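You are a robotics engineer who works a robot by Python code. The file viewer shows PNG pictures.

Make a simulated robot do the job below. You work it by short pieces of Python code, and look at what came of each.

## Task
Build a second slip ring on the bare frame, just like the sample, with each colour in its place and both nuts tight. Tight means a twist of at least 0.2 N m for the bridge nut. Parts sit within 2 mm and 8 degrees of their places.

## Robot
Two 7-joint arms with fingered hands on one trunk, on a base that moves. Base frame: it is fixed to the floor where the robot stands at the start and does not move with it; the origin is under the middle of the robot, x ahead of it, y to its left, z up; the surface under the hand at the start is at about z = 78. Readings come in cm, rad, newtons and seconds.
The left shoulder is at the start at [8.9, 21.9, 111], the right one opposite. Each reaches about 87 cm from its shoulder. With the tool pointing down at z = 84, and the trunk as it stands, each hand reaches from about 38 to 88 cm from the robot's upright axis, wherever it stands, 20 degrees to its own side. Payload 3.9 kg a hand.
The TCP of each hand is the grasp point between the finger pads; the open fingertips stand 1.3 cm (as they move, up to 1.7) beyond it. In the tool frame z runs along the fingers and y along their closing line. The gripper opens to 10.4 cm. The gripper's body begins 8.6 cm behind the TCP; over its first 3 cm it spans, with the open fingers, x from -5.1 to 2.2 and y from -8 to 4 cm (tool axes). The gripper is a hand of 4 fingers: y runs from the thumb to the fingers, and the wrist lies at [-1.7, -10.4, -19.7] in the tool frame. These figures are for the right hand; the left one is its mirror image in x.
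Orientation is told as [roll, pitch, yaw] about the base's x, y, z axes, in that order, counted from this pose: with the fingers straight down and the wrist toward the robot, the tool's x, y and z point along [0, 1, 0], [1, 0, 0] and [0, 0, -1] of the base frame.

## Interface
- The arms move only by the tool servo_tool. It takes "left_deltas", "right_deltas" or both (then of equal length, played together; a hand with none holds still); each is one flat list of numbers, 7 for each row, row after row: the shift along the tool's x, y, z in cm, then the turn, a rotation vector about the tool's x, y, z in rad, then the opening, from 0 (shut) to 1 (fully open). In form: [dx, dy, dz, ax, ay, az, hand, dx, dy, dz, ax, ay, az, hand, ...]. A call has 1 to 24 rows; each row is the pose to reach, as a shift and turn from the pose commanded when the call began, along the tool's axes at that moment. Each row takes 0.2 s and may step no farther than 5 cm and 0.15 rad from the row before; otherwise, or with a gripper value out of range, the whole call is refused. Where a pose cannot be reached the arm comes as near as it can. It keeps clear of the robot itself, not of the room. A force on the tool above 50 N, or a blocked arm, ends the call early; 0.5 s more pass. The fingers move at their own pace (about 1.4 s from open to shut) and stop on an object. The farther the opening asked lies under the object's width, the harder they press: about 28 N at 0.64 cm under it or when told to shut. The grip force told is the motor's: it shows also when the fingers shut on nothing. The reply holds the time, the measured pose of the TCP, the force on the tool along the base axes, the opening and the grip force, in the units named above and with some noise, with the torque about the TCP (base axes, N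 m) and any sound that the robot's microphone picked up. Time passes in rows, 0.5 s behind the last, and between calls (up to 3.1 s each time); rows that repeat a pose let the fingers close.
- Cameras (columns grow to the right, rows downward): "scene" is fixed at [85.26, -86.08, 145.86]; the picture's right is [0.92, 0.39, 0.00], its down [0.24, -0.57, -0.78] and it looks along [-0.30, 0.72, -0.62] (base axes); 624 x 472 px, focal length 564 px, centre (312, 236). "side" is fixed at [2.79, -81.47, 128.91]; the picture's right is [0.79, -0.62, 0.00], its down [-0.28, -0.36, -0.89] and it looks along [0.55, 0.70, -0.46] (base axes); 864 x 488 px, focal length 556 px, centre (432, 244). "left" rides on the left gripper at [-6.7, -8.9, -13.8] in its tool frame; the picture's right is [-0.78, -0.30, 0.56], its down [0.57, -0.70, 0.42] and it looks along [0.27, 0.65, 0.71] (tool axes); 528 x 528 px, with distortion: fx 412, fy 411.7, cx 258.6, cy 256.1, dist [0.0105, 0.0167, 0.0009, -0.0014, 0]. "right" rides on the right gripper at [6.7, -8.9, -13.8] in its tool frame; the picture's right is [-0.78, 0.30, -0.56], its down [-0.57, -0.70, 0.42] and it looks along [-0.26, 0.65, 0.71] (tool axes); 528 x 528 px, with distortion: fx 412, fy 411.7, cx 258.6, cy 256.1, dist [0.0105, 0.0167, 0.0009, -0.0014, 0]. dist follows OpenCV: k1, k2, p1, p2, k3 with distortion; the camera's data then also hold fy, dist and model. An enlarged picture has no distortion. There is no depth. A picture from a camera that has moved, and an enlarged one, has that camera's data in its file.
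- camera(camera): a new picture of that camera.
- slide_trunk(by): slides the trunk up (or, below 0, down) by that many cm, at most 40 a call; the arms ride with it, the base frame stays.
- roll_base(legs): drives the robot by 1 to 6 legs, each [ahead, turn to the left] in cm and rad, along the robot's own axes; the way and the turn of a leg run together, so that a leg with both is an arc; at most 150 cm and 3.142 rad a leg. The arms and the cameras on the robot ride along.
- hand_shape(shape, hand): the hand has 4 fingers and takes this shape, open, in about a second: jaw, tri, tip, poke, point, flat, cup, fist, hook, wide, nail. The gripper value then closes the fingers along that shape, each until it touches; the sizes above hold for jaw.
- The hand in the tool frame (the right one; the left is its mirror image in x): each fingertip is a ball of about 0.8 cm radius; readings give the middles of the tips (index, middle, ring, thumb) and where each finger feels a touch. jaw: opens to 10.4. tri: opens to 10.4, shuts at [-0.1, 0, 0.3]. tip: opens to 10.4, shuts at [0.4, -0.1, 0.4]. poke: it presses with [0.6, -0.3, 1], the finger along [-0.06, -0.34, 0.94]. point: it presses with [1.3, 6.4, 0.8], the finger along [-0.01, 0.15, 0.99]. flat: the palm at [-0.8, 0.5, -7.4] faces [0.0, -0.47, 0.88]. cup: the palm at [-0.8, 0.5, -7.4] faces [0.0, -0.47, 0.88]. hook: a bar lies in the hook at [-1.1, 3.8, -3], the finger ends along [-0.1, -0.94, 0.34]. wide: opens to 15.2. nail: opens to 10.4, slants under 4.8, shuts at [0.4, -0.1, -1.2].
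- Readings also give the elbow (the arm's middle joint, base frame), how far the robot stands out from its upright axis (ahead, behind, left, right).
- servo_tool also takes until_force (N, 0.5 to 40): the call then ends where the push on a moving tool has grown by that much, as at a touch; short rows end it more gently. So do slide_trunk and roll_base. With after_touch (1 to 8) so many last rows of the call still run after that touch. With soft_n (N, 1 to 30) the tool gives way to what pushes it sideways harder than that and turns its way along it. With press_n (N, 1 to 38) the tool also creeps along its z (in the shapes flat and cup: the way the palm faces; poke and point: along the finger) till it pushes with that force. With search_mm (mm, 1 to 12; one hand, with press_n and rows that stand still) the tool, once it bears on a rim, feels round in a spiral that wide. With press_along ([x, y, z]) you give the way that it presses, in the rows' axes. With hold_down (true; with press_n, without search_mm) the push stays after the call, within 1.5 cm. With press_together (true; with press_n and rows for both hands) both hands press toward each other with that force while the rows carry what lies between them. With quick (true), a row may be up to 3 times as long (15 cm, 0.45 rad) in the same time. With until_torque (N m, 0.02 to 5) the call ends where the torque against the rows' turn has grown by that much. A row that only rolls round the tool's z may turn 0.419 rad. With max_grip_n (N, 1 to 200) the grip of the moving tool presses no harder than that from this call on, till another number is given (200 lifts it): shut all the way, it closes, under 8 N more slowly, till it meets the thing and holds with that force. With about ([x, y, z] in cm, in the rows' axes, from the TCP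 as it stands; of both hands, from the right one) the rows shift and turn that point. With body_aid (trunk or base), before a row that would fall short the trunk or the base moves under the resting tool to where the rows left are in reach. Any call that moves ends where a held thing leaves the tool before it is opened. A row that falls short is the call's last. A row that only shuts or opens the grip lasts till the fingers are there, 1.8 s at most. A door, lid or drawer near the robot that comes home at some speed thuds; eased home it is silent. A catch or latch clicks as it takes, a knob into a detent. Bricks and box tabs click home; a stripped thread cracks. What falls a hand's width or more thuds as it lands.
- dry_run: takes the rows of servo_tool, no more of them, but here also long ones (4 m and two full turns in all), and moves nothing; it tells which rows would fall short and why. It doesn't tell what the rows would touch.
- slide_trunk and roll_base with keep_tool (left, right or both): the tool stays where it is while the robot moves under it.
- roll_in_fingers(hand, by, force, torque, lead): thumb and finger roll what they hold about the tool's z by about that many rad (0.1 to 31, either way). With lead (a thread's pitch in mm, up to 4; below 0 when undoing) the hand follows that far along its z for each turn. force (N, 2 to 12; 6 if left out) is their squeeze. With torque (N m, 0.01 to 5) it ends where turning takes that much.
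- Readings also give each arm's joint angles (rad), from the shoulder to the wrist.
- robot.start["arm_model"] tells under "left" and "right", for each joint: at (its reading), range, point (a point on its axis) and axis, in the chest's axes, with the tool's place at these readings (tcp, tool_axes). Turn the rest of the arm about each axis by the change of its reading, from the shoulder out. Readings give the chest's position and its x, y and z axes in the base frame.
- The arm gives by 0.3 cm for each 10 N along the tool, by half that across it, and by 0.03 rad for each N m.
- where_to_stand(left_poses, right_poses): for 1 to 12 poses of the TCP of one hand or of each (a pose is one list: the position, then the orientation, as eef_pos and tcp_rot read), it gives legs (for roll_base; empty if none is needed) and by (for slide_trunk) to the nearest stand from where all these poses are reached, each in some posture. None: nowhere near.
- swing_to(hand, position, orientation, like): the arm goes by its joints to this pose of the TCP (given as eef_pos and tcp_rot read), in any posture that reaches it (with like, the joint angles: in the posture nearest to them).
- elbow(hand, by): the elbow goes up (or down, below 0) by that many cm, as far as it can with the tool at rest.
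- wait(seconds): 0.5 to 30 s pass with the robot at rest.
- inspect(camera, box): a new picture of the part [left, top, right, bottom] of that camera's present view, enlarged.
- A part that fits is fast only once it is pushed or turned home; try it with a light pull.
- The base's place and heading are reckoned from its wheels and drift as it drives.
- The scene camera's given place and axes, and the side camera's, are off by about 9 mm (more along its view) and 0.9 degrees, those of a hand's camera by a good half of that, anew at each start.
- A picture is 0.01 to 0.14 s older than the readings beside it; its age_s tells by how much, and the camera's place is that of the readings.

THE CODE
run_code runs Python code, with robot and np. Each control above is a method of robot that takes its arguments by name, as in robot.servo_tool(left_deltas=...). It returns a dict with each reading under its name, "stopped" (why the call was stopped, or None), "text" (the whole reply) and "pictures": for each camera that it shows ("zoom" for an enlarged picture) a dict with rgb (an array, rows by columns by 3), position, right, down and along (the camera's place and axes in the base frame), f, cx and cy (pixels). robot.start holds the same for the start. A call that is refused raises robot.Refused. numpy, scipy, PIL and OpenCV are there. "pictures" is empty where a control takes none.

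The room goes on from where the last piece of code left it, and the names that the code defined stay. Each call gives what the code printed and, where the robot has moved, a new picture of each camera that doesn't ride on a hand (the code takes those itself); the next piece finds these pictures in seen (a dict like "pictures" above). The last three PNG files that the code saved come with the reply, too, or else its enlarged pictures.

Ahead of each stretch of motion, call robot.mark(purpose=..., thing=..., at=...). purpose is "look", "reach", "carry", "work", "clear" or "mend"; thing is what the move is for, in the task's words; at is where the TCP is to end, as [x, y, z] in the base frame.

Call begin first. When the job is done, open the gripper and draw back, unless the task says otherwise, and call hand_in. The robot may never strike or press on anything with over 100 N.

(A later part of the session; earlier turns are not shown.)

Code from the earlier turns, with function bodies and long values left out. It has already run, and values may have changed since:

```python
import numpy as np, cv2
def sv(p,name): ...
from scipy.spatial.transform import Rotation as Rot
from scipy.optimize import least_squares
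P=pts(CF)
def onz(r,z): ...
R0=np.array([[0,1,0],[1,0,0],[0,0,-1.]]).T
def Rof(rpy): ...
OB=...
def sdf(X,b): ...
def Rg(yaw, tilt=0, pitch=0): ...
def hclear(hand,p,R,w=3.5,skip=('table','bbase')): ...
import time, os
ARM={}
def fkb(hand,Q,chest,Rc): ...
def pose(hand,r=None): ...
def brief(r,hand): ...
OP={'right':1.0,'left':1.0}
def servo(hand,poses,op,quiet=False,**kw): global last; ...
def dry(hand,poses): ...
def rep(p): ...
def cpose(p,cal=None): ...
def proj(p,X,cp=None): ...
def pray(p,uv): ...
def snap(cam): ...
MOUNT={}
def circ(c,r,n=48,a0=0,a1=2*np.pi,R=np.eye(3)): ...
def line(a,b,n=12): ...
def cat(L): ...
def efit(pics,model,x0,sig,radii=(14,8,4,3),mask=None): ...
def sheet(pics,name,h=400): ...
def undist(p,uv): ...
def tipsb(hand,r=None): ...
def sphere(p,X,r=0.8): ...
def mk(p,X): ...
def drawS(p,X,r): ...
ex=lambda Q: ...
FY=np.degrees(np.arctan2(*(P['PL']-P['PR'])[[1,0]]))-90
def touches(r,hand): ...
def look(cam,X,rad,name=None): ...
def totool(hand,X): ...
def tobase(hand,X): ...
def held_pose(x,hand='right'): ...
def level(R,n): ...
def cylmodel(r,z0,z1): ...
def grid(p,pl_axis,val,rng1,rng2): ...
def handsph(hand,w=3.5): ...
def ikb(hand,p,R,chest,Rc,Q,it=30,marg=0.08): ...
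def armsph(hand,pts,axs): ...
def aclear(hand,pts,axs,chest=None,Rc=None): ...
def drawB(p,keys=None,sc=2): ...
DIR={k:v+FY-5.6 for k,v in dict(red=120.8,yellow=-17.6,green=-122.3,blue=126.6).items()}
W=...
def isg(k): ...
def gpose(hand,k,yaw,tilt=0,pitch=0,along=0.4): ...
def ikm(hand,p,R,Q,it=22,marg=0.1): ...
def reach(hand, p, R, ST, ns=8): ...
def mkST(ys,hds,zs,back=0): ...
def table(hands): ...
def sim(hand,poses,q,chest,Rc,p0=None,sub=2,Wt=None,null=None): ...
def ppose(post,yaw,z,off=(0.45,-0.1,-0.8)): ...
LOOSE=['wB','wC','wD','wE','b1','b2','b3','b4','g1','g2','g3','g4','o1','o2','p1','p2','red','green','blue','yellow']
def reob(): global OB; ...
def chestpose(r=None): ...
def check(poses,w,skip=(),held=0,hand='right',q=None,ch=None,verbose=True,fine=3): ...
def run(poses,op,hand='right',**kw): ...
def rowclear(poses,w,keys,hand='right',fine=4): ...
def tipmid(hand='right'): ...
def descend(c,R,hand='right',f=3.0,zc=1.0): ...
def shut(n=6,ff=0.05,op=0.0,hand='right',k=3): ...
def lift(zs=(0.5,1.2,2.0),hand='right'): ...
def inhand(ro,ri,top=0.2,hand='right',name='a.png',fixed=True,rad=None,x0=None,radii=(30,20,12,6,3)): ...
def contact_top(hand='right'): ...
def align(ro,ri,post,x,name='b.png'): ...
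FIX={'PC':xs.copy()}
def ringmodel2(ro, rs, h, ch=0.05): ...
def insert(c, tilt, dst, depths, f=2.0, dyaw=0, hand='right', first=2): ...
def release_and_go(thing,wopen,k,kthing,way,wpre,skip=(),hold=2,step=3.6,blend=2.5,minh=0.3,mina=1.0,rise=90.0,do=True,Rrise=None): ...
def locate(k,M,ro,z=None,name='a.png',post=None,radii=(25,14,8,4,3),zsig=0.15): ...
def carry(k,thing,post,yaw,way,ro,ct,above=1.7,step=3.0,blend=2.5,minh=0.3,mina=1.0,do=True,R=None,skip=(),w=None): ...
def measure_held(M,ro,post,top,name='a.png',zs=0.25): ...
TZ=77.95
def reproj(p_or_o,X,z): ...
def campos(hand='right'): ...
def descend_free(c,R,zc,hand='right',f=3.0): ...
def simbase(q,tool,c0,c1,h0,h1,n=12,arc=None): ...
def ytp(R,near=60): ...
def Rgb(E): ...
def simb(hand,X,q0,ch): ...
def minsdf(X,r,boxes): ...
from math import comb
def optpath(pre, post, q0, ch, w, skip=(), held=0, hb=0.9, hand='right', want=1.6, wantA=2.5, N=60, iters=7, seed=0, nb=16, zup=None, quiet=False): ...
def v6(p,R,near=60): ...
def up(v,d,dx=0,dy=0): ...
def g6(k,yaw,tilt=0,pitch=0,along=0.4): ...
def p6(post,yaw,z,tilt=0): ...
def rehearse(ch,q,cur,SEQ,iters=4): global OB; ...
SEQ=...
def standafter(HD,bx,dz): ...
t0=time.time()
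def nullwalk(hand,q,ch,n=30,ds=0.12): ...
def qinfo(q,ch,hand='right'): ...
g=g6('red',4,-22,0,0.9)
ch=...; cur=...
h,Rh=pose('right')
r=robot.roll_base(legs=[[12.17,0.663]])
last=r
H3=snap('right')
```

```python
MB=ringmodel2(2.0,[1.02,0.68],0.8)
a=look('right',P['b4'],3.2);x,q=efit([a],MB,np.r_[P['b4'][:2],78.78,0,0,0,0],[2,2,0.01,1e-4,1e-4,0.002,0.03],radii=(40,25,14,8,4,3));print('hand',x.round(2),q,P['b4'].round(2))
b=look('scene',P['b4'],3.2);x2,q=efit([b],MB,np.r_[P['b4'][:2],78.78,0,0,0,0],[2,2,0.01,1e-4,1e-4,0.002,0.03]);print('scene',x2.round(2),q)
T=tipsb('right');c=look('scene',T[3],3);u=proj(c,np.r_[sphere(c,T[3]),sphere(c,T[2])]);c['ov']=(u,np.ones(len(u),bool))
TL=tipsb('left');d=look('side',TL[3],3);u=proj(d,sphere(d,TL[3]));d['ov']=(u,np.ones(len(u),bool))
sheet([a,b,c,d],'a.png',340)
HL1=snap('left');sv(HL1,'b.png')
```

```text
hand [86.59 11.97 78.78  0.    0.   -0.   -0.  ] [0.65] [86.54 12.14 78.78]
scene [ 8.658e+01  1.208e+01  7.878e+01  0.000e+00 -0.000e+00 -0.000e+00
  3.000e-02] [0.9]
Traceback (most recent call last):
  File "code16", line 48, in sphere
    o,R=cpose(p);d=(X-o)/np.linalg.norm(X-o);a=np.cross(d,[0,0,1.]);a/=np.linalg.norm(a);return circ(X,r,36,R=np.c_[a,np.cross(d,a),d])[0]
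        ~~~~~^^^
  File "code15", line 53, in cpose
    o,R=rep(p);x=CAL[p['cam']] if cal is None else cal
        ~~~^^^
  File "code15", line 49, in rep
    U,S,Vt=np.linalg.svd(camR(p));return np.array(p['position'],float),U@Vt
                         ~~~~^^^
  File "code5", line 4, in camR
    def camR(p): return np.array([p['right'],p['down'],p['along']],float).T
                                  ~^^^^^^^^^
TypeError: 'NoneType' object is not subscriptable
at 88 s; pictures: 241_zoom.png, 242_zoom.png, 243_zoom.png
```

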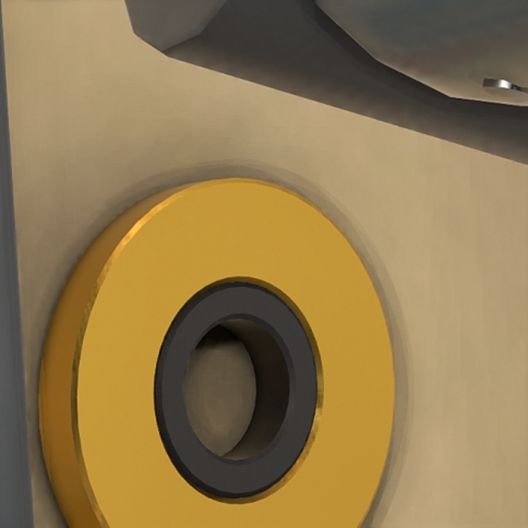

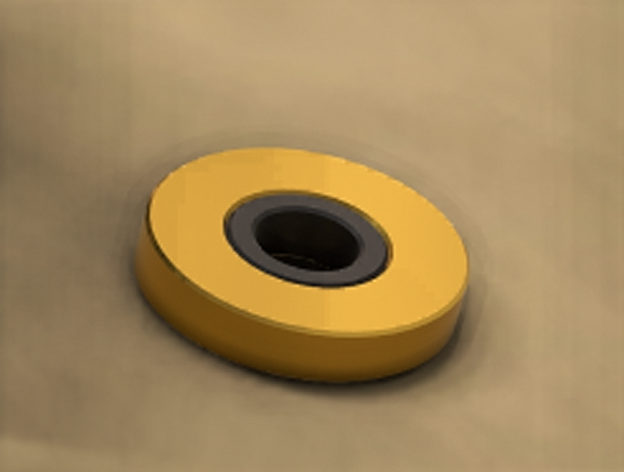

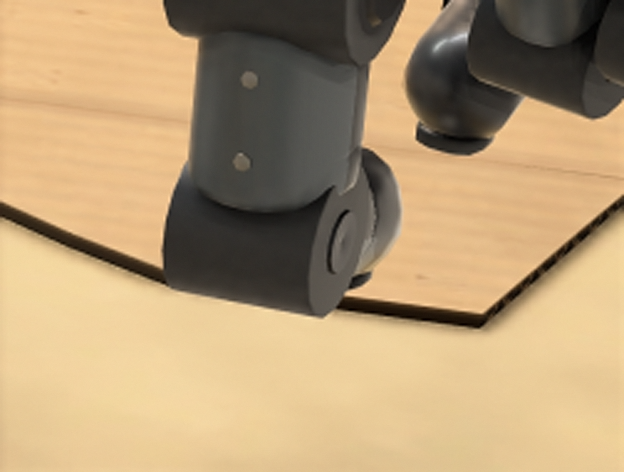

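```python
def toposes(X,step=3.4,astep=0.125,slow_end=0.0):
    s=np.r_[0,np.cumsum(np.linalg.norm(np.diff(X,axis=0)*[1,1,1,.3,.3,.3],axis=1))];u=np.linspace(0,s[-1],500)
    Y=np.c_[[np.interp(u,s,X[:,j]) for j in range(6)]].T;Rs=Rot.from_matrix(Rgb(Y[:,3:]))
    m=np.maximum(np.linalg.norm(np.diff(Y[:,:3],axis=0),axis=1)/step,(Rs[:-1].inv()*Rs[1:]).magnitude()/astep);s=np.r_[0,np.cumsum(m)]
    n=max(3,int(np.ceil(s[-1]+2.1)));v=np.ones(n)
    if n>=6: v[0]=0.3;v[1]=0.65;v[-1]=0.28;v[-2]=0.65
    else: v[0]=0.6;v[-1]=0.45
    t=np.cumsum(v)/v.sum()*s[-1];Z=np.c_[[np.interp(t,s,Y[:,j]) for j in range(6)]].T
    return [(z[:3],Rg(*z[3:])) for z in Z]
def cur6(near=60): return v6(*pose('right'),near)
def qnow(): return np.array(last['right_joint angles'])
g=g6('red',4,-22,0,0.9);gh=up(g,3.5,0,0.5)
r1=optpath([cur6()],[up(g,7,0,1.0),gh],qnow(),chestpose(),3.2,skip=(),iters=6,want=2.0,wantA=3.0)
pl=toposes(r1['X']);c=check(pl,3.2);print(dry('right',pl).split('\n')[0])
assert c['hand']>0.5 and c['arm']>1.5
r=run(pl,3.03/10.4 if False else OP['right'],until_force=6)
print(qinfo(qnow(),chestpose()))
a=look('right',P['red'],6);b=look('scene',P['red']+[0,0,5],10);sheet([a,b],'a.png',472)
```

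```text
hand start 6.0 mid 3.1 end 2.2 | arm 2.8@21/22 | lim 0.53 j4 | err 0.0 | zmax 99 | q [ 0.3   0.9  -0.68  1.57  0.16 -1.35  1.14]
rows 14 hand (2.19, 'sign', 13) arm 2.7 12 ikerr 0.0 limit 0.53 j 4 qend [ 0.3   0.9  -0.68  1.57  0.16 -1.36  1.14]
every row is in reach
t 98.7 stop None pos [81.85, 2.51, 81.51] rot [-22.1  -0.2   4. ] F [0.4, 1.1, 0.1] T [-0.01, 0.03, 0.04] open 3.03 grip 0.0 tips [0.85, 2.15, -1.18] [0.1, -2.4, -1.31] elb [50.62, -19.82, 106.69] q [0.288, 0.885, -0.663, 1.56, 0.145, -1.356, 1.127] chest [11.14, 3.77, 124.77]
q [ 0.29  0.88 -0.66  1.56  0.14 -1.36  1.13] elbow [ 51. -20. 107.] arm 2.6 lim 0.65
at 99 s; pictures: scene, side, a.png
```

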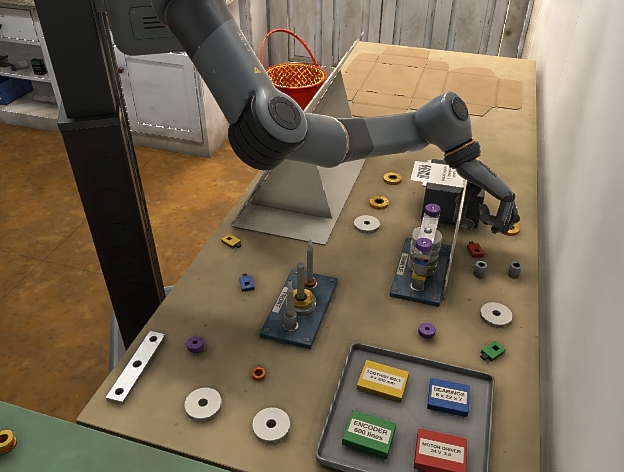

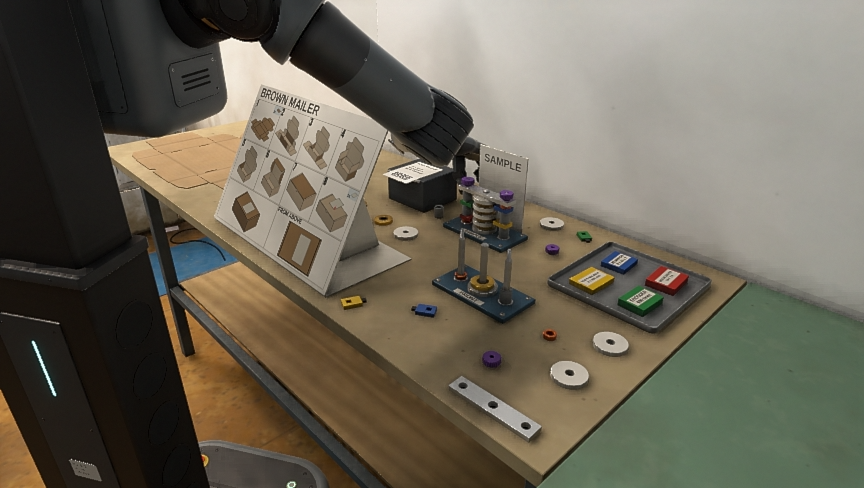

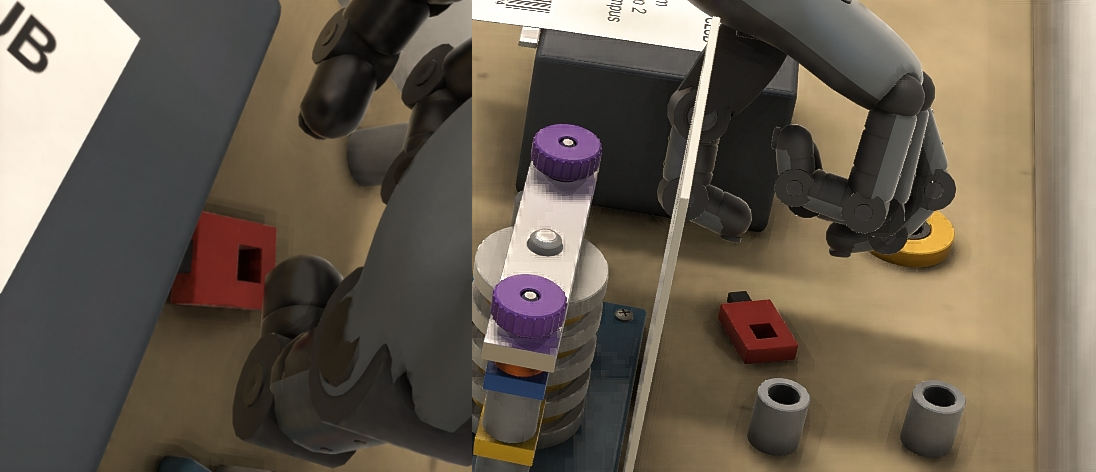

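```python
def holdR(x): return Rot.from_rotvec([x[3],x[4],0]).as_matrix()@Rot.from_euler('z',x[5]).as_matrix()
def MH(x,o):
    R=holdR(x);v=R.T@(o-x[:3]);L=[];f=lambda p:x[:3]+R@np.array(p,float)
    def rect(x0,x1,w,z,n): 
        c=[(x0,-w),(x1,-w),(x1,w),(x0,w)]
        return [line(f([*c[i],z]),f([*c[(i+1)%4],z]),n) for i in range(4)]
    L+=rect(-1.04,1.94,1.07,-0.01,12)+rect(-0.465,0.465,0.465,0,6)
    B=rect(-1.04,1.94,1.07,-0.78,10);L+=[B[2] if v[1]>0 else B[0],B[1] if v[0]>0 else B[3]]
    L+=rect(1.95,2.85,0.38,-0.13,4)[:3]
    return cat(L)
a=look('right',P['red']+[-0.2,0.4,0],2.6);b=look('scene',P['red']+[-0.2,0.4,0],2.6)
x0=np.r_[P['red'][:2],78.76,0,0,np.radians(DIR['red'])]
xa,q=efit([a],MH,x0,[1,1,0.02,1e-4,1e-4,0.2],radii=(25,14,8,4,3));print(xa.round(2),np.degrees(xa[5]),q)
xb,q=efit([b],MH,x0,[1,1,0.02,1e-4,1e-4,0.2],radii=(14,8,4,3));print(xb.round(2),np.degrees(xb[5]),q)
sheet([a,b],'a.png',420)
sk=('table','bbase','red')
for tilt in (-18,-22):
  for al in (0.5,0.9):
    print(tilt,al,' '.join('%d:%.1f%s'%(y,*[(c,k[:4]) for c,k in [hclear('right',*gpose('right','red',y,tilt,0,al),3.0,sk)]][0]) for y in range(-4,21,4)))
```

```text
[82.1   1.95 78.76 -0.    0.    2.11] 121.06711772023593 [0.94]
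[82.11  2.12 78.76  0.   -0.    2.13] 122.05949491210454 [0.6]
-18 0.5 -4:0.4spla 0:0.2spla 4:0.0spla 8:-0.1spla 12:-0.1spla 16:-0.3sign 20:-0.6sign
-18 0.9 -4:0.6spla 0:0.4spla 4:0.2spla 8:-0.0spla 12:-0.1spla 16:-0.2spla 20:-0.2sign
-22 0.5 -4:0.4spla 0:0.2spla 4:0.1spla 8:-0.0spla 12:-0.1spla 16:-0.1spla 20:-0.1spla
-22 0.9 -4:0.7spla 0:0.4spla 4:0.2spla 8:0.0spla 12:-0.1spla 16:-0.2spla 20:-0.2spla
at 99 s; pictures: a.png
```

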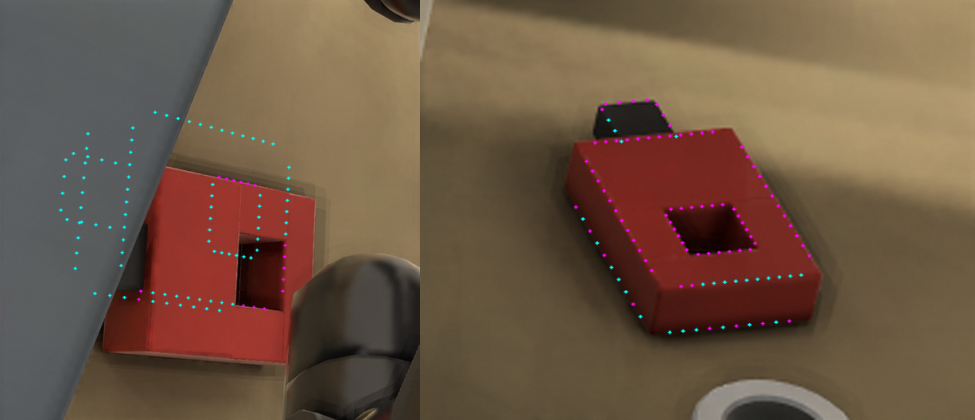

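```python
X0=onz(pray(a,np.array([262,273])*528/420),78.76);print(X0)
xa,q=efit([a],MH,np.r_[X0,0,0,np.radians(121)],[1,1,0.02,1e-4,1e-4,0.2],radii=(18,12,8,4,3));print(xa.round(2),np.degrees(xa[5]),q)
T=tipsb('right');c=look('scene',(T[3]+T[0])/2,4);u=proj(c,np.r_[sphere(c,T[3]),sphere(c,T[0],0.75),sphere(c,T[2],0.75)]);c['ov']=(u,np.ones(len(u),bool))
d=look('right',P['g3'],2.5);mk(d,[P['g3']])
print(totool('right',a['rep0'][0]),MOUNT['right'][0],Rot.from_matrix(rep(a)[1].T@a['rep0'][1]).as_rotvec())
sheet([a,c,d],'a.png',420)
```

```text
[81.8676337  1.11994   78.76     ]
[81.82  1.17 78.8  -0.   -0.    2.13] 121.82261508500525 [0.71]
[  6.62645977  -8.8185684  -13.80716779] [  6.89117665  -8.88065117 -13.95116633] [-0.00072124  0.00078962  0.00281213]
at 99 s; pictures: a.png
```

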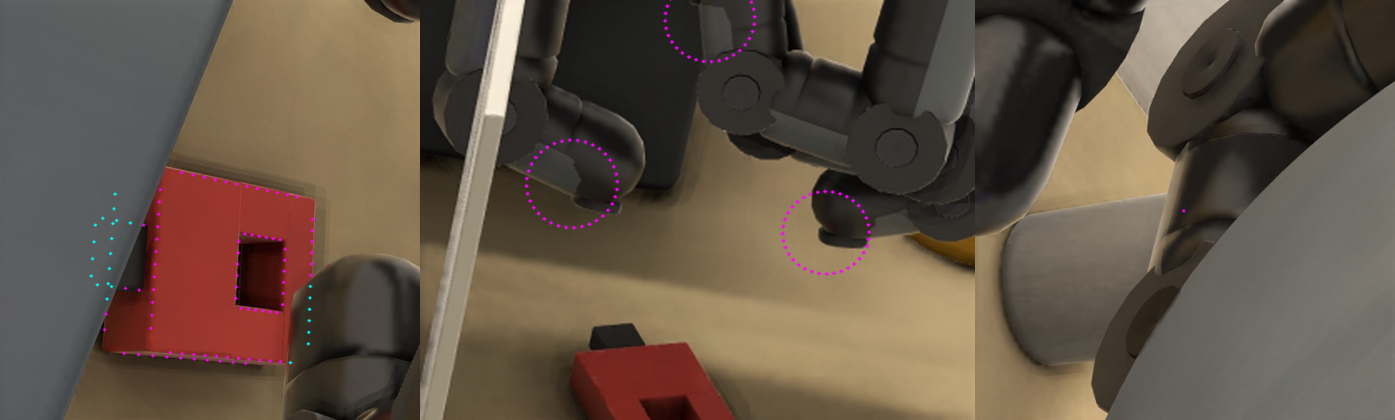

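```python
ODO=np.zeros(4);OC=np.array([11.1,3.8,0]);PAIRS=[]
def odoR(o=None): return Rot.from_euler('z',(ODO if o is None else o)[3]).as_matrix()
def r2w(p,o=None): o=ODO if o is None else o;return odoR(o)@(np.array(p,float)-OC)+OC+o[:3]
def w2r(p): return odoR().T@(np.array(p,float)-OC-ODO[:3])+OC
def pose(hand,r=None):
    r=r or last
    return r2w(r[hand+'_eef_pos']),odoR()@Rof(r[hand+'_tcp_rot'])
def chestpose(r=None):
    r=r or last;return r2w(r['chest position']),odoR()@np.array(r['chest axes'],float).T
def fitodo():
    global ODO
    f=lambda o:np.concatenate([(r2w(a,np.r_[o[:2],0,o[2]])-b)[:2]/s for a,b,s in PAIRS]+[o/[0.35,0.35,0.009]])
    o=least_squares(f,np.zeros(3)).x;ODO=np.r_[o[:2],0,o[2]];print('ODO',ODO.round(4),'res',[(r2w(a)-b)[:2].round(2).tolist() for a,b,s in PAIRS])
def pair(seen_w,true_w,s=0.1): PAIRS.append((w2r(seen_w),np.array(true_w,float),s))
hh,RR=np.array([75.79,16.51,98.7]),Rof([0.011,-0.015,1.192]);Rm=RR@MOUNT['right'][1]
pz=dict(cam='right',position=hh+RR@MOUNT['right'][0],right=Rm[:,0],down=Rm[:,1],along=Rm[:,2],f=412,cx=258.6,cy=256.1)
Xb=onz(pray(pz,undist(pz,(231.5,495.5))),78.78);print('b4 seen',Xb)
pair(Xb,[86.58,12.08,78.78],0.2);pair(xa[:3],[82.08,2.08,78.78],0.1);fitodo()
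xr=np.r_[r2w(xa[:3]),0,0,xa[5]+ODO[3]];print(xr,np.degrees(xr[5]));P['red']=xr[:3].copy();DIR['red']=np.degrees(xr[5]);TF=reob()
print(cur6())
```

```text
b4 seen [86.19580996 11.02887565 78.78      ]
ODO [0.2617 0.257  0.     0.0093] res [[-0.19, -0.09], [0.03, 0.0]]
[82.1069059   2.08277072 78.79795617  0.          0.          2.13552017] 122.35629268994363
[ 82.12064854   3.42602135  81.51         4.4172338  -22.11606611
  -0.18553875]
at 99 s; pictures: none, as the robot has not moved
```

```python
def hdir(k): return np.array([np.cos(np.radians(DIR[k])),np.sin(np.radians(DIR[k])),0])
Rr=Rg(2,-21,-0.3);cg=P['red']+0.75*hdir('red');mid,gap=tipmid();tg=np.r_[cg[:2],TZ+0.95]-Rr@mid
print(hclear('right',tg,Rr,3.0,('table','bbase','red')),qinfo(sim('right',[(tg,Rr)],qnow(),*chestpose(),sub=4)[0][-1],chestpose()))
r=descend(cg,Rr,zc=0.95)
a=look('right',P['red'],4);b=look('scene',P['red']+[0,0,1],5);sheet([a,b],'a.png',420)
```

```text
(np.float64(0.12428140125542475), 'splate') q [ 0.26  0.86 -0.68  1.48  0.11 -1.28  1.19] elbow [ 50. -19. 106.] arm 3.0 lim 0.73
t 101.6 stop stopped in row 9 (right hand): the force on the tool changed by as much as was asked; the commanded pose now lies on the row's line, as far along as the tool got pos [81.51, 0.8, 77.99] rot [-20.6  -0.2   1.8] F [-0.4, 0.3, 2.8] T [0.06, -0.04, 0.01] open 3.04 grip 0.0 tips [0.85, 2.15, -1.18] [0.1, -2.4, -1.31] elb [49.79, -20.61, 106.3] q [0.253, 0.869, -0.682, 1.494, 0.119, -1.278, 1.199] chest [11.14, 3.77, 124.7]
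['right_touch: [[1.27, 1.65, -0.48], -, -, -]'] ball heights [0.85 1.22] off [-0.07 -0.13]
at 102 s; pictures: scene, side, a.png
```

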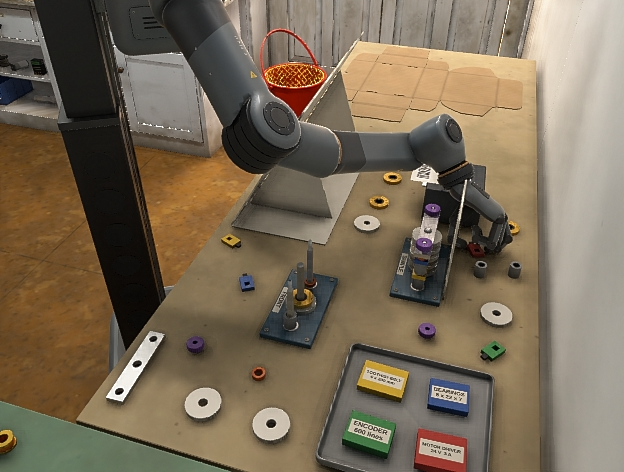

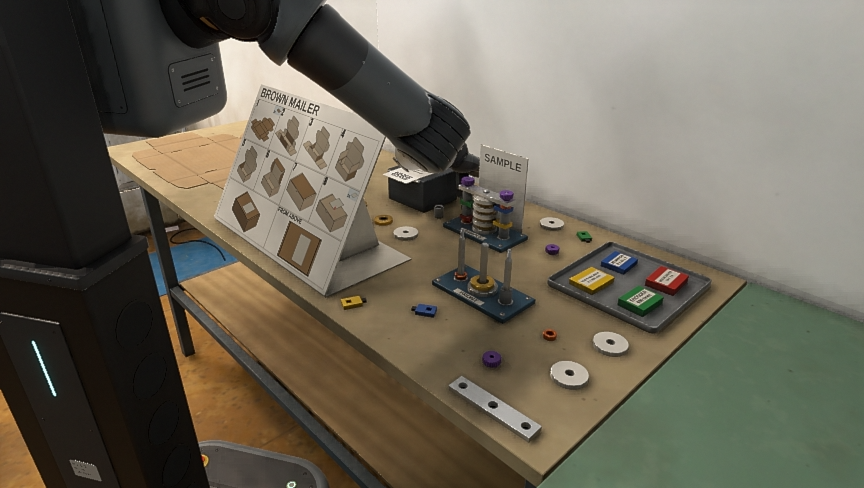

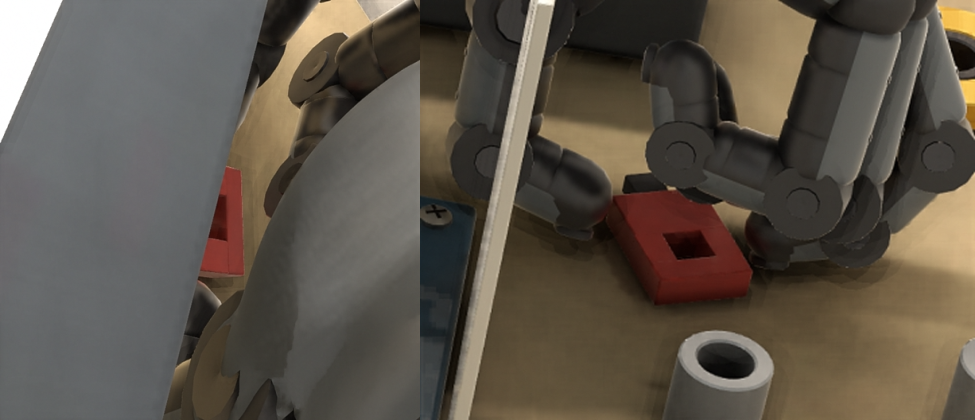

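```python
h,Rh=pose('right');T=tipsb('right');ax=np.cross([0,0,1.],T[0]-T[3]);ax/=np.linalg.norm(ax)
Q=Rot.from_rotvec(-ax*np.radians(2.8)).as_matrix();p2=T[0]+Q@(h-T[0])+[0.05,0.1,0.02];R2=Q@Rh
print((np.array(last['right_fingertips'])@R2.T+p2)[[0,3],2]-TZ)
S=handsph('right',3.0);X=S[:,:3]@R2.T+p2;print({k:round(float((sdf(X,OB[k])-S[:,3]).min()),2) for k in ('sign','splate','box','label','g2','sample','b4')})
r=servo('right',[(p2,R2)]*2,OP['right'],until_force=4);print(touches(r,'right'),(tipsb('right')[[0,3],2]-TZ).round(2))
shut(5,ff=0.05)
b=look('scene',P['red']+[0,0,1],4);sheet([b],'a.png',420)
```

```text
[0.87258231 1.01907982]
{'sign': 1.2, 'splate': -0.04, 'box': 1.22, 'label': 1.23, 'g2': 2.6, 'sample': 1.86, 'b4': 5.21}
t 102.2 stop None pos [81.48, 0.83, 77.99] rot [-20.2  -2.8   1.8] F [-0.8, 0.0, 3.2] T [0.06, -0.03, 0.0] open 2.95 grip 0.0 tips [0.91, 2.25, -1.04] [0.1, -2.4, -1.31] elb [49.37, -20.95, 105.61] q [0.234, 0.869, -0.688, 1.504, 0.059, -1.26, 1.246] chest [11.06, 3.75, 124.74]
['right_touch: [[1.31, 1.64, -0.44], -, -, -]'] [0.81 1.12]
t 103.9 stop None pos [81.58, 0.89, 77.76] rot [-20.6  -2.9   1.8] F [-0.1, -0.3, 1.8] T [0.05, -0.04, -0.02] open 1.96 grip 5.2 tips [0.9, 1.51, -1.19] [0.12, -1.98, -1.27] elb [49.61, -20.8, 105.78] q [0.237, 0.866, -0.693, 1.499, 0.054, -1.265, 1.246] chest [11.1, 3.72, 124.75]
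['right_touch: [[0.66, 0.99, -0.65], -, -, [0.36, -1.26, -1.02]]'] gap 1.98
at 104 s; pictures: scene, side, a.png
```

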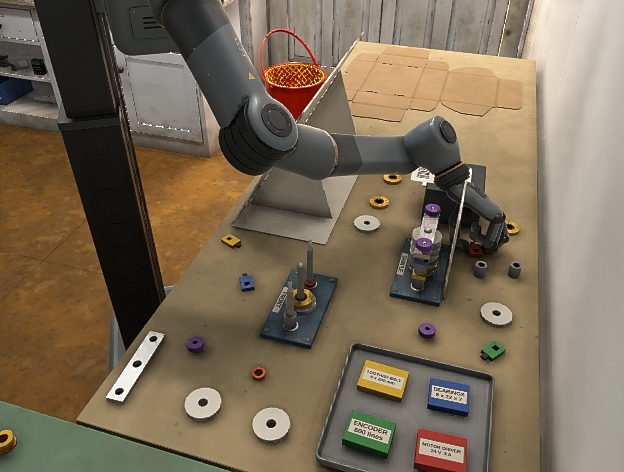

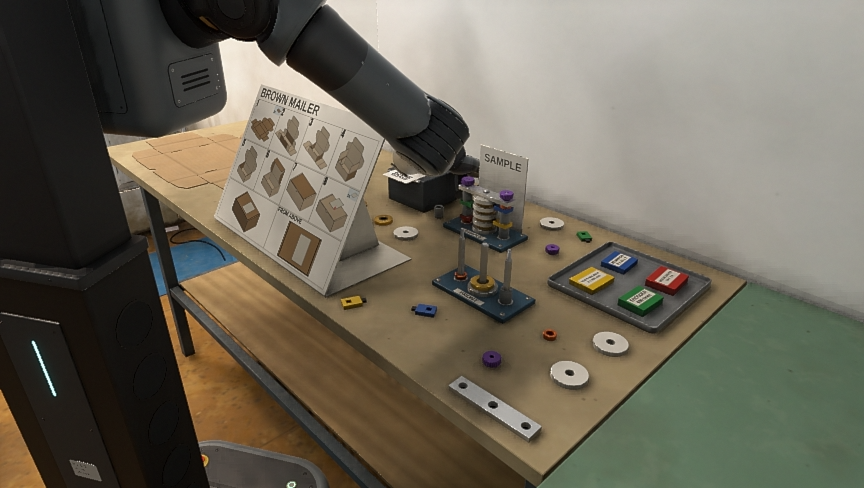

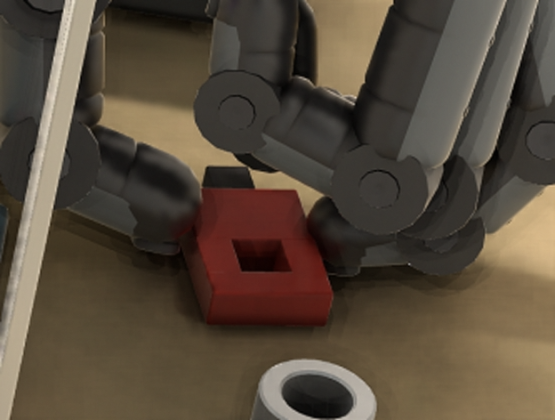

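```python
robot.mark(purpose='carry',thing='red brush holder',at=[57.5,-19.0,85.0])
h,Rh=pose('right')
r=servo('right',[(h+[0,0.15*z,z],Rh) for z in (0.4,1.1,2.0,3.0,3.8)],0.0);print(touches(r,'right'),tipmid())
c0=tobase('right',tipmid()[0]);a=look('right',c0,2.8);b=look('scene',c0,2.8)
d=np.radians(112);x0=np.r_[c0-0.65*np.array([np.cos(d),np.sin(d),0])-[0,0,0.1],0,0,d]
xa,q=efit([a],MH,x0,[.5,.5,0.15,.2,.2,0.2],radii=(35,22,14,8,4,3));print(xa.round(2),np.degrees(xa[3:]).round(1),q)
xb,q=efit([b],MH,xa,[.5,.5,0.05,.1,.1,0.1],radii=(14,8,4,3));print(xb.round(2),np.degrees(xb[3:]).round(1),q)
sheet([a,b],'a.png',420)
```

```text
t 105.4 stop None pos [81.55, 1.36, 81.74] rot [-20.6  -2.9   1.8] F [-0.7, 0.3, -0.2] T [0.01, 0.0, -0.05] open 1.8 grip 3.5 tips [0.9, 1.51, -1.19] [-0.01, -1.86, -1.35] elb [49.79, -21.77, 106.76] q [0.239, 0.901, -0.644, 1.597, 0.094, -1.347, 1.201] chest [11.15, 3.73, 124.75]
['right_touch: [[0.54, 0.99, -0.72], -, -, [0.3, -1.32, -1.07]]'] (array([ 0.445, -0.175, -1.27 ]), np.float64(1.894366895447586))
[ 8.197e+01  2.250e+00  8.257e+01 -4.000e-02  2.000e-02  1.940e+00] [ -2.4   0.9 111.4] [0.86]
[ 8.200e+01  2.200e+00  8.259e+01 -1.000e-02  3.000e-02  1.950e+00] [ -0.7   1.8 111.9] [0.82]
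at 105 s; pictures: scene, side, a.png
```

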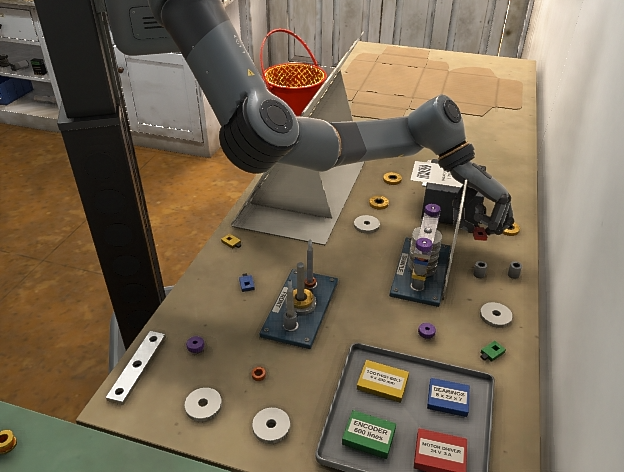

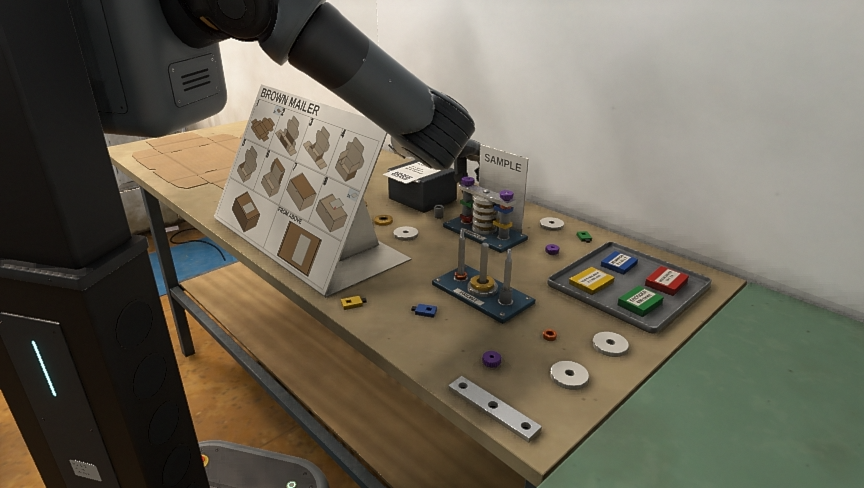

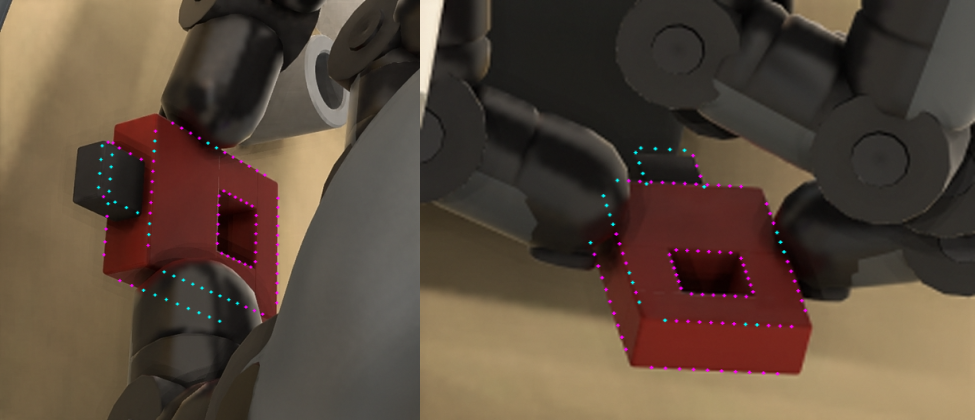

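```python
def hold_in_tool(x):
    h,Rh=pose('right');return Rh.T@(x[:3]-h),Rh.T@holdR(x)
def holder_target(ct,Rt,post,z,near):
    Rw=Rot.from_euler('z',FY+(-90 if post=='PL' else 90),degrees=True).as_matrix();R=Rw@Rt.T
    return v6(np.r_[P[post][:2],z]-R@ct,R,near)
xm=(xa+xb)/2;ct,Rt=hold_in_tool(xm);LOOSE.remove('red');TF=reob()
e=holder_target(ct,Rt,'PL',90.3,165);print(e,FY)
for dz in (0,2,3.2,3.8,4.4): print(dz,hclear('right',e[:3]-[0,0,dz],Rg(*e[3:]),2.0))
c6=cur6(0);best=None
for sd in range(2):
    r2=optpath([c6,up(c6,1.5,0,0.2)],[up(e,2),e],qnow(),chestpose(),2.0,held=2.2,iters=7,N=60,zup=97,want=2.0,wantA=2.8,seed=sd)
    if best is None or r2['cost']<best['cost']: best=r2
pl=toposes(best['X'],step=3.0,astep=0.125);c=check(pl,2.0,held=2.2);print(c['Q'][::3].round(2));print(best['X'][::3].round(1));print(dry('right',pl))
```

```text
[ 57.74256629 -19.13130541  89.45927538 165.19957308 -19.10010789
  -4.54243981] 6.0545885709950085
0 (np.float64(1.348166688334186), 'PL')
2 (np.float64(0.5662996048343584), 'PL')
3.2 (np.float64(0.5662996048343584), 'PL')
3.8 (np.float64(0.06134245668658678), 'PL')
4.4 (np.float64(-0.5042467262826604), 'PL')
hand start 1.7 mid 1.8 end 1.3 | arm 2.8@1/38 | lim 0.22 j6 | err 0.0 | zmax 101 | q [-0.79  1.12  0.52  1.92  1.97 -1.75 -2.45]
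hand start 1.7 mid 2.0 end 1.3 | arm 2.8@1/38 | lim 0.25 j6 | err 0.0 | zmax 99 | q [-0.82  1.16  0.52  1.92  2.   -1.72 -2.47]
rows 28 hand (1.16, 'PL', 27) arm 2.8 0 ikerr 0.0 limit 0.23 j 6 qend [-0.8   1.13  0.52  1.92  1.98 -1.74 -2.46]
[[ 0.24  0.91 -0.63  1.62  0.11 -1.37  1.19]
 [ 0.16  1.07 -0.49  1.9   0.24 -1.37  1.06]
 [-0.13  1.32 -0.19  2.15  0.51 -1.09  0.82]
 [-0.55  1.42  0.24  2.24  0.87 -0.78  0.37]
 [-0.79  1.37  0.55  2.23  1.45 -0.72 -0.39]
 [-0.79  1.24  0.66  2.16  1.85 -0.98 -1.05]
 [-0.77  1.17  0.68  2.06  2.02 -1.27 -1.52]
 [-0.78  1.15  0.67  1.99  2.09 -1.52 -1.91]
 [-0.82  1.14  0.64  1.96  2.06 -1.73 -2.28]
 [-0.8   1.13  0.52  1.92  1.98 -1.74 -2.46]]
[[ 8.180e+01  2.300e+00  8.170e+01  1.300e+00 -2.060e+01 -3.100e+00]
 [ 8.170e+01  2.700e+00  8.520e+01  2.500e+00 -2.010e+01 -3.100e+00]
 [ 8.090e+01  3.100e+00  8.950e+01  8.500e+00 -1.800e+01 -3.100e+00]
 [ 7.950e+01  2.900e+00  9.380e+01  1.940e+01 -1.560e+01 -3.300e+00]
 [ 7.760e+01  1.800e+00  9.720e+01  3.450e+01 -1.350e+01 -3.400e+00]
 [ 7.530e+01 -1.000e-01  9.900e+01  5.290e+01 -1.220e+01 -3.600e+00]
 [ 7.260e+01 -2.900e+00  9.930e+01  7.350e+01 -1.200e+01 -3.800e+00]
 [ 6.960e+01 -6.300e+00  9.850e+01  9.510e+01 -1.270e+01 -4.000e+00]
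 [ 6.640e+01 -9.900e+00  9.710e+01  1.162e+02 -1.410e+01 -4.100e+00]
 [ 6.330e+01 -1.340e+01  9.550e+01  1.353e+02 -1.580e+01 -4.300e+00]
 [ 6.060e+01 -1.640e+01  9.410e+01  1.509e+02 -1.750e+01 -4.400e+00]
 [ 5.860e+01 -1.840e+01  9.290e+01  1.614e+02 -1.870e+01 -4.500e+00]
 [ 5.770e+01 -1.910e+01  9.150e+01  1.652e+02 -1.910e+01 -4.500e+00]]
every row is in reach
right fingertips at the last pose, as now bent (base frame): [[55.5, -20.6, 90.2], [57.7, -20.6, 94.6], [58.5, -19.1, 95.8], [59.0, -20.6, 90.3]]
at 105 s; pictures: scene, side
```

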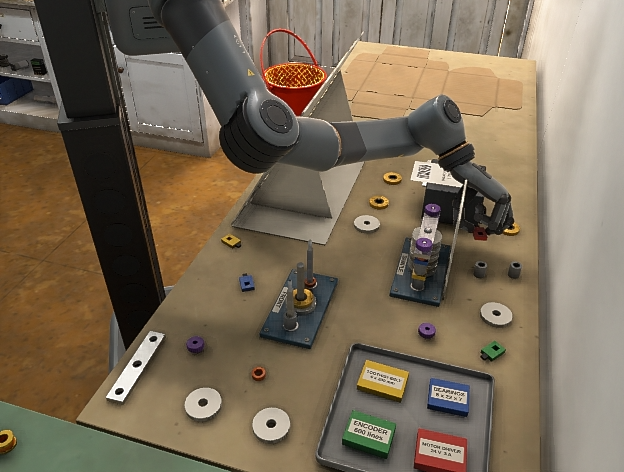

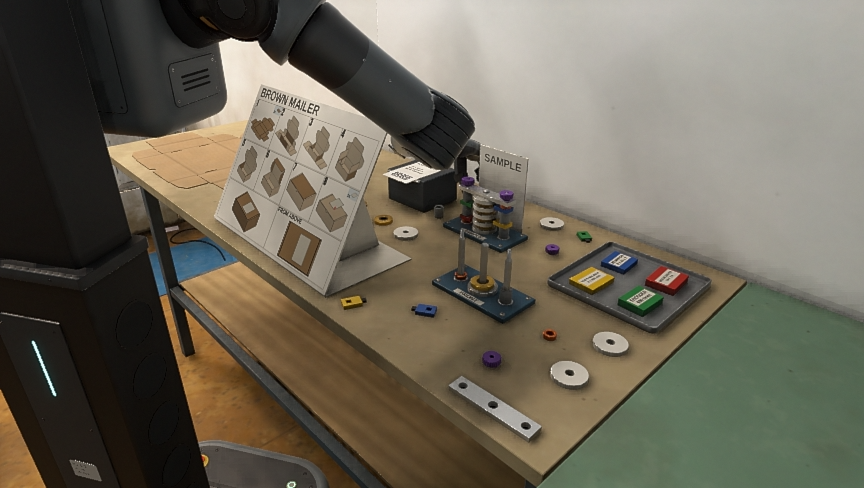

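```python
def fit24(X,step=3.2,astep=0.125):
    for s,a_ in [(step,astep),(step*1.12,0.135),(step*1.25,0.146)]:
        pl=toposes(X,min(s,4.6),a_)
        if len(pl)<=24: return [pl]
    k=len(X)//2;return fit24(X[:k+1],step,astep)+fit24(X[k:],step,astep)
def fly(X,op,step=3.2,astep=0.125,op0=None,n0=2):
    for j,pl in enumerate(fit24(X,step,astep)):
        o=[op]*len(pl)
        if j==0 and op0 is not None: o[:n0]=[op0]*n0
        r=servo('right',pl,o)
        if r['stopped']: break
    print(touches(r,'right'),'gap',round(tipmid()[1],2),'miss',(cur6(X[-1][3])-X[-1]).round(2));return r
print([len(p) for p in fit24(best['X'],3.0)])
r=fly(best['X'],0.0,3.0)
def measure_holder(ct,Rt,post,name='a.png'):
    h,Rh=pose('right');c0=h+Rh@ct;Rw=Rh@Rt;n=Rw[:,2];x0=np.r_[c0,-n[1],n[0],np.arctan2(Rw[1,0],Rw[0,0])];cc=c0+Rw[:,0]*0.6-[0,0,0.6]
    a=look('right',cc,3.0);b=look('scene',cc,2.8);c=look('side',cc,2.6)
    xa,q=efit([a],MH,x0,[.3,.3,0.1,.15,.15,0.15],radii=(25,14,8,4,3));print('hand ',xa[:3].round(2),np.degrees(xa[3:]).round(1),q,'offset',(xa[:2]-P[post][:2]).round(2),'moved in hand',(totool('right',xa[:3])-ct).round(2))
    for p in(a,b,c):
        u=proj(p,[np.r_[(P[post][:2] if p is a else FIX[post]),z] for z in np.linspace(86.5,P[post][2],8)])
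        if p is a: p['ov']=(np.r_[p['ov'][0],u],np.r_[p['ov'][1],np.zeros(8,bool)])
        else: uu=proj(p,MH(xa,cpose(p)[0])[0]);p['ov']=(np.r_[uu,u],np.r_[np.ones(len(uu),bool),np.zeros(8,bool)])
    sheet([a,b,c],name,360);return xa,(a,b,c)
xa,(a,b,c)=measure_holder(ct,Rt,'PL')
```

```text
[24]
t 110.7 stop None pos [57.13, -19.89, 89.12] rot [-19.4  -4.5 165.8] F [0.9, 0.1, -0.1] T [-0.01, 0.02, 0.03] open 1.47 grip 3.1 tips [0.74, 1.37, -1.03] [-0.06, -1.78, -1.26] elb [35.39, -37.87, 117.42] q [-0.789, 1.117, 0.508, 1.916, 1.967, -1.738, -2.461] chest [11.15, 3.73, 124.82]
['right_touch: [[0.75, 0.87, -0.4], -, -, [0.43, -1.31, -0.37]]'] gap 1.66 miss [-0.13 -0.07 -0.34 -0.43 -0.26 -0.2 ]
hand  [ 57.65 -19.13  90.01] [ 14.7 -10.9 -95. ] [0.57] offset [ 0.02 -0.1 ] moved in hand [-0.03 -0.14 -0.05]
at 111 s; pictures: scene, side, a.png
```

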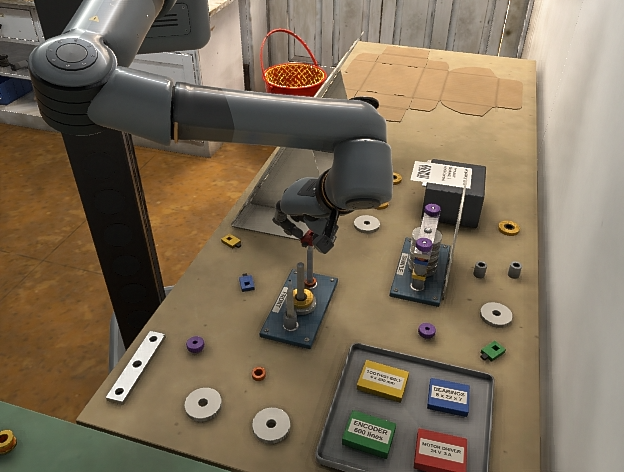

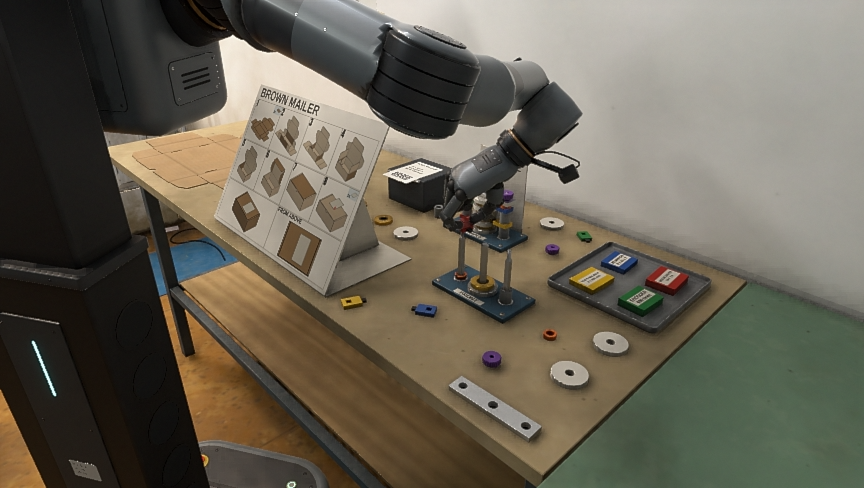

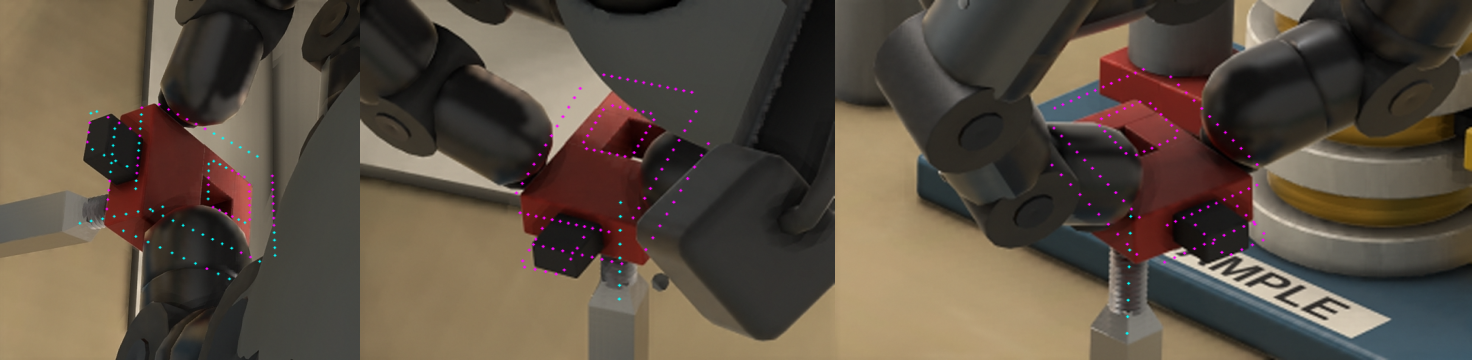

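```python
sv(a,'a.png');sv(b,'b.png');sv(c,'c.png')
```

```text
at 111 s; pictures: a.png, b.png, c.png
```

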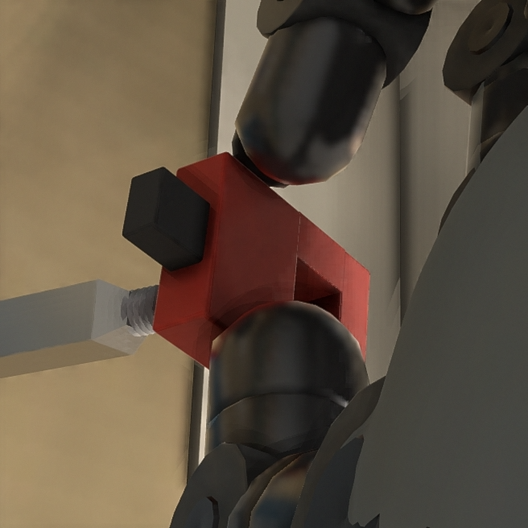

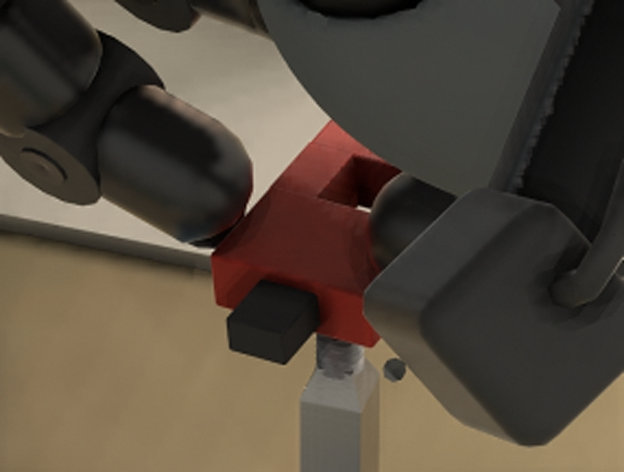

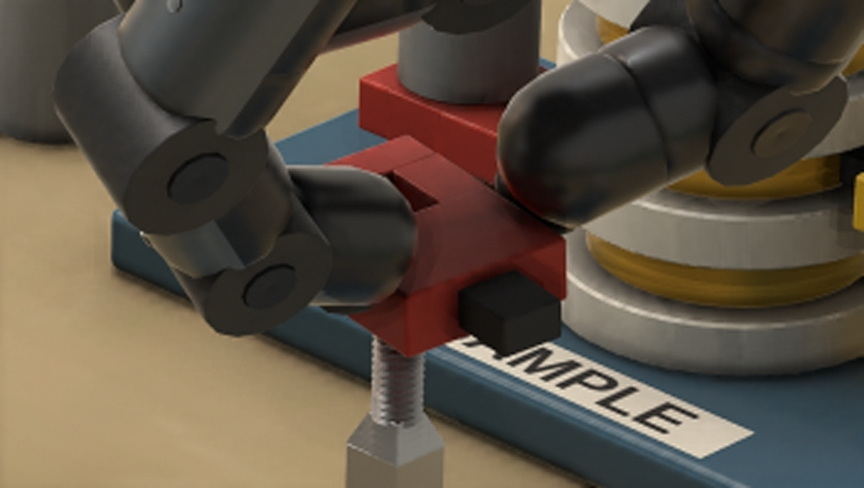

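```python
def pnp(sets,x0):
    def f(x):
        R=holdR(x);return np.concatenate([(proj(p,x[:3]+np.array([X for X,u in L])@R.T)-np.array([u for X,u in L])).ravel() for p,L in sets])
    s=least_squares(f,x0,loss='soft_l1',f_scale=2);return s.x,np.sqrt(np.mean(s.fun**2))
Fi,Ft,Fib,Ftb,Bi,Bt=(1.95,-1.08,0),(1.95,1.08,0),(1.95,-1.08,-.8),(1.95,1.08,-.8),(-1.05,-1.08,0),(-1.05,1.08,0)
La=[(Fi,(226,153)),(Fib,(177,171)),(Ftb,(155,333)),(Ft,(209,317)),(Bi,(370,271)),((.46,-.46,0),(297,257)),((-.46,-.46,0),(342,290)),((2.85,-.38,-.13),(165,167)),((2.85,-.38,-.67),(133,178)),((2.85,.38,-.67),(123,234)),((2.85,.38,-.13),(157,224))]
Lb=[(Fi,(213,253)),(Fib,(218,303)),(Ftb,(373,346)),((.46,-.46,0),(317,197)),((-.46,-.46,0),(352,154)),((2.85,-.38,-.13),(227,319)),((2.85,.38,-.13),(284,334)),((2.85,.38,-.67),(287,364)),((2.85,-.38,-.67),(229,349))]
Lc=[(Ft,(566,236)),(Ftb,(566,298)),(Fi,(408,294)),(Fib,(409,357)),(Bt,(409,135)),((.46,.46,0),(440,203)),((-.46,.46,0),(392,171)),((2.85,.38,-.13),(561,300)),((2.85,-.38,-.13),(506,322)),((2.85,-.38,-.67),(507,358))]
xa,ea=pnp([(a,La)],xa);xf,ef=pnp([(b,Lb),(c,Lc)],xa)
for x,e_ in((xa,ea),(xf,ef)): print(x[:3].round(2),np.degrees(x[3:]).round(1),round(e_,1))
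xf2,q=efit([b,c],MH,xf,[.1,.1,.1,.03,.03,.03],radii=(5,3));print(xf2[:3].round(2),np.degrees(xf2[3:]).round(1),q,FIX['PL'],P['PL'])
print('lowest',(xf2[:3]+np.array([Fib,Ftb,(-1.05,1.08,-.8),(-1.05,-1.08,-.8)])@holdR(xf2).T)[:,2])
```

```text
[ 57.66 -18.59  89.38] [  0.2  -4.9 -95. ] 1.7
[ 57.76 -18.54  89.45] [  0.8  -4.5 -94.9] 1.7
[ 57.77 -18.57  89.47] [  1.8  -4.9 -95.6] [0.76, 0.79] [ 57.64730042 -19.01856942] [ 57.62991882 -19.03001284  88.49038563]
lowest [88.50330654 88.68084131 88.80141959 88.62388482]
at 111 s; pictures: none, as the robot has not moved
```

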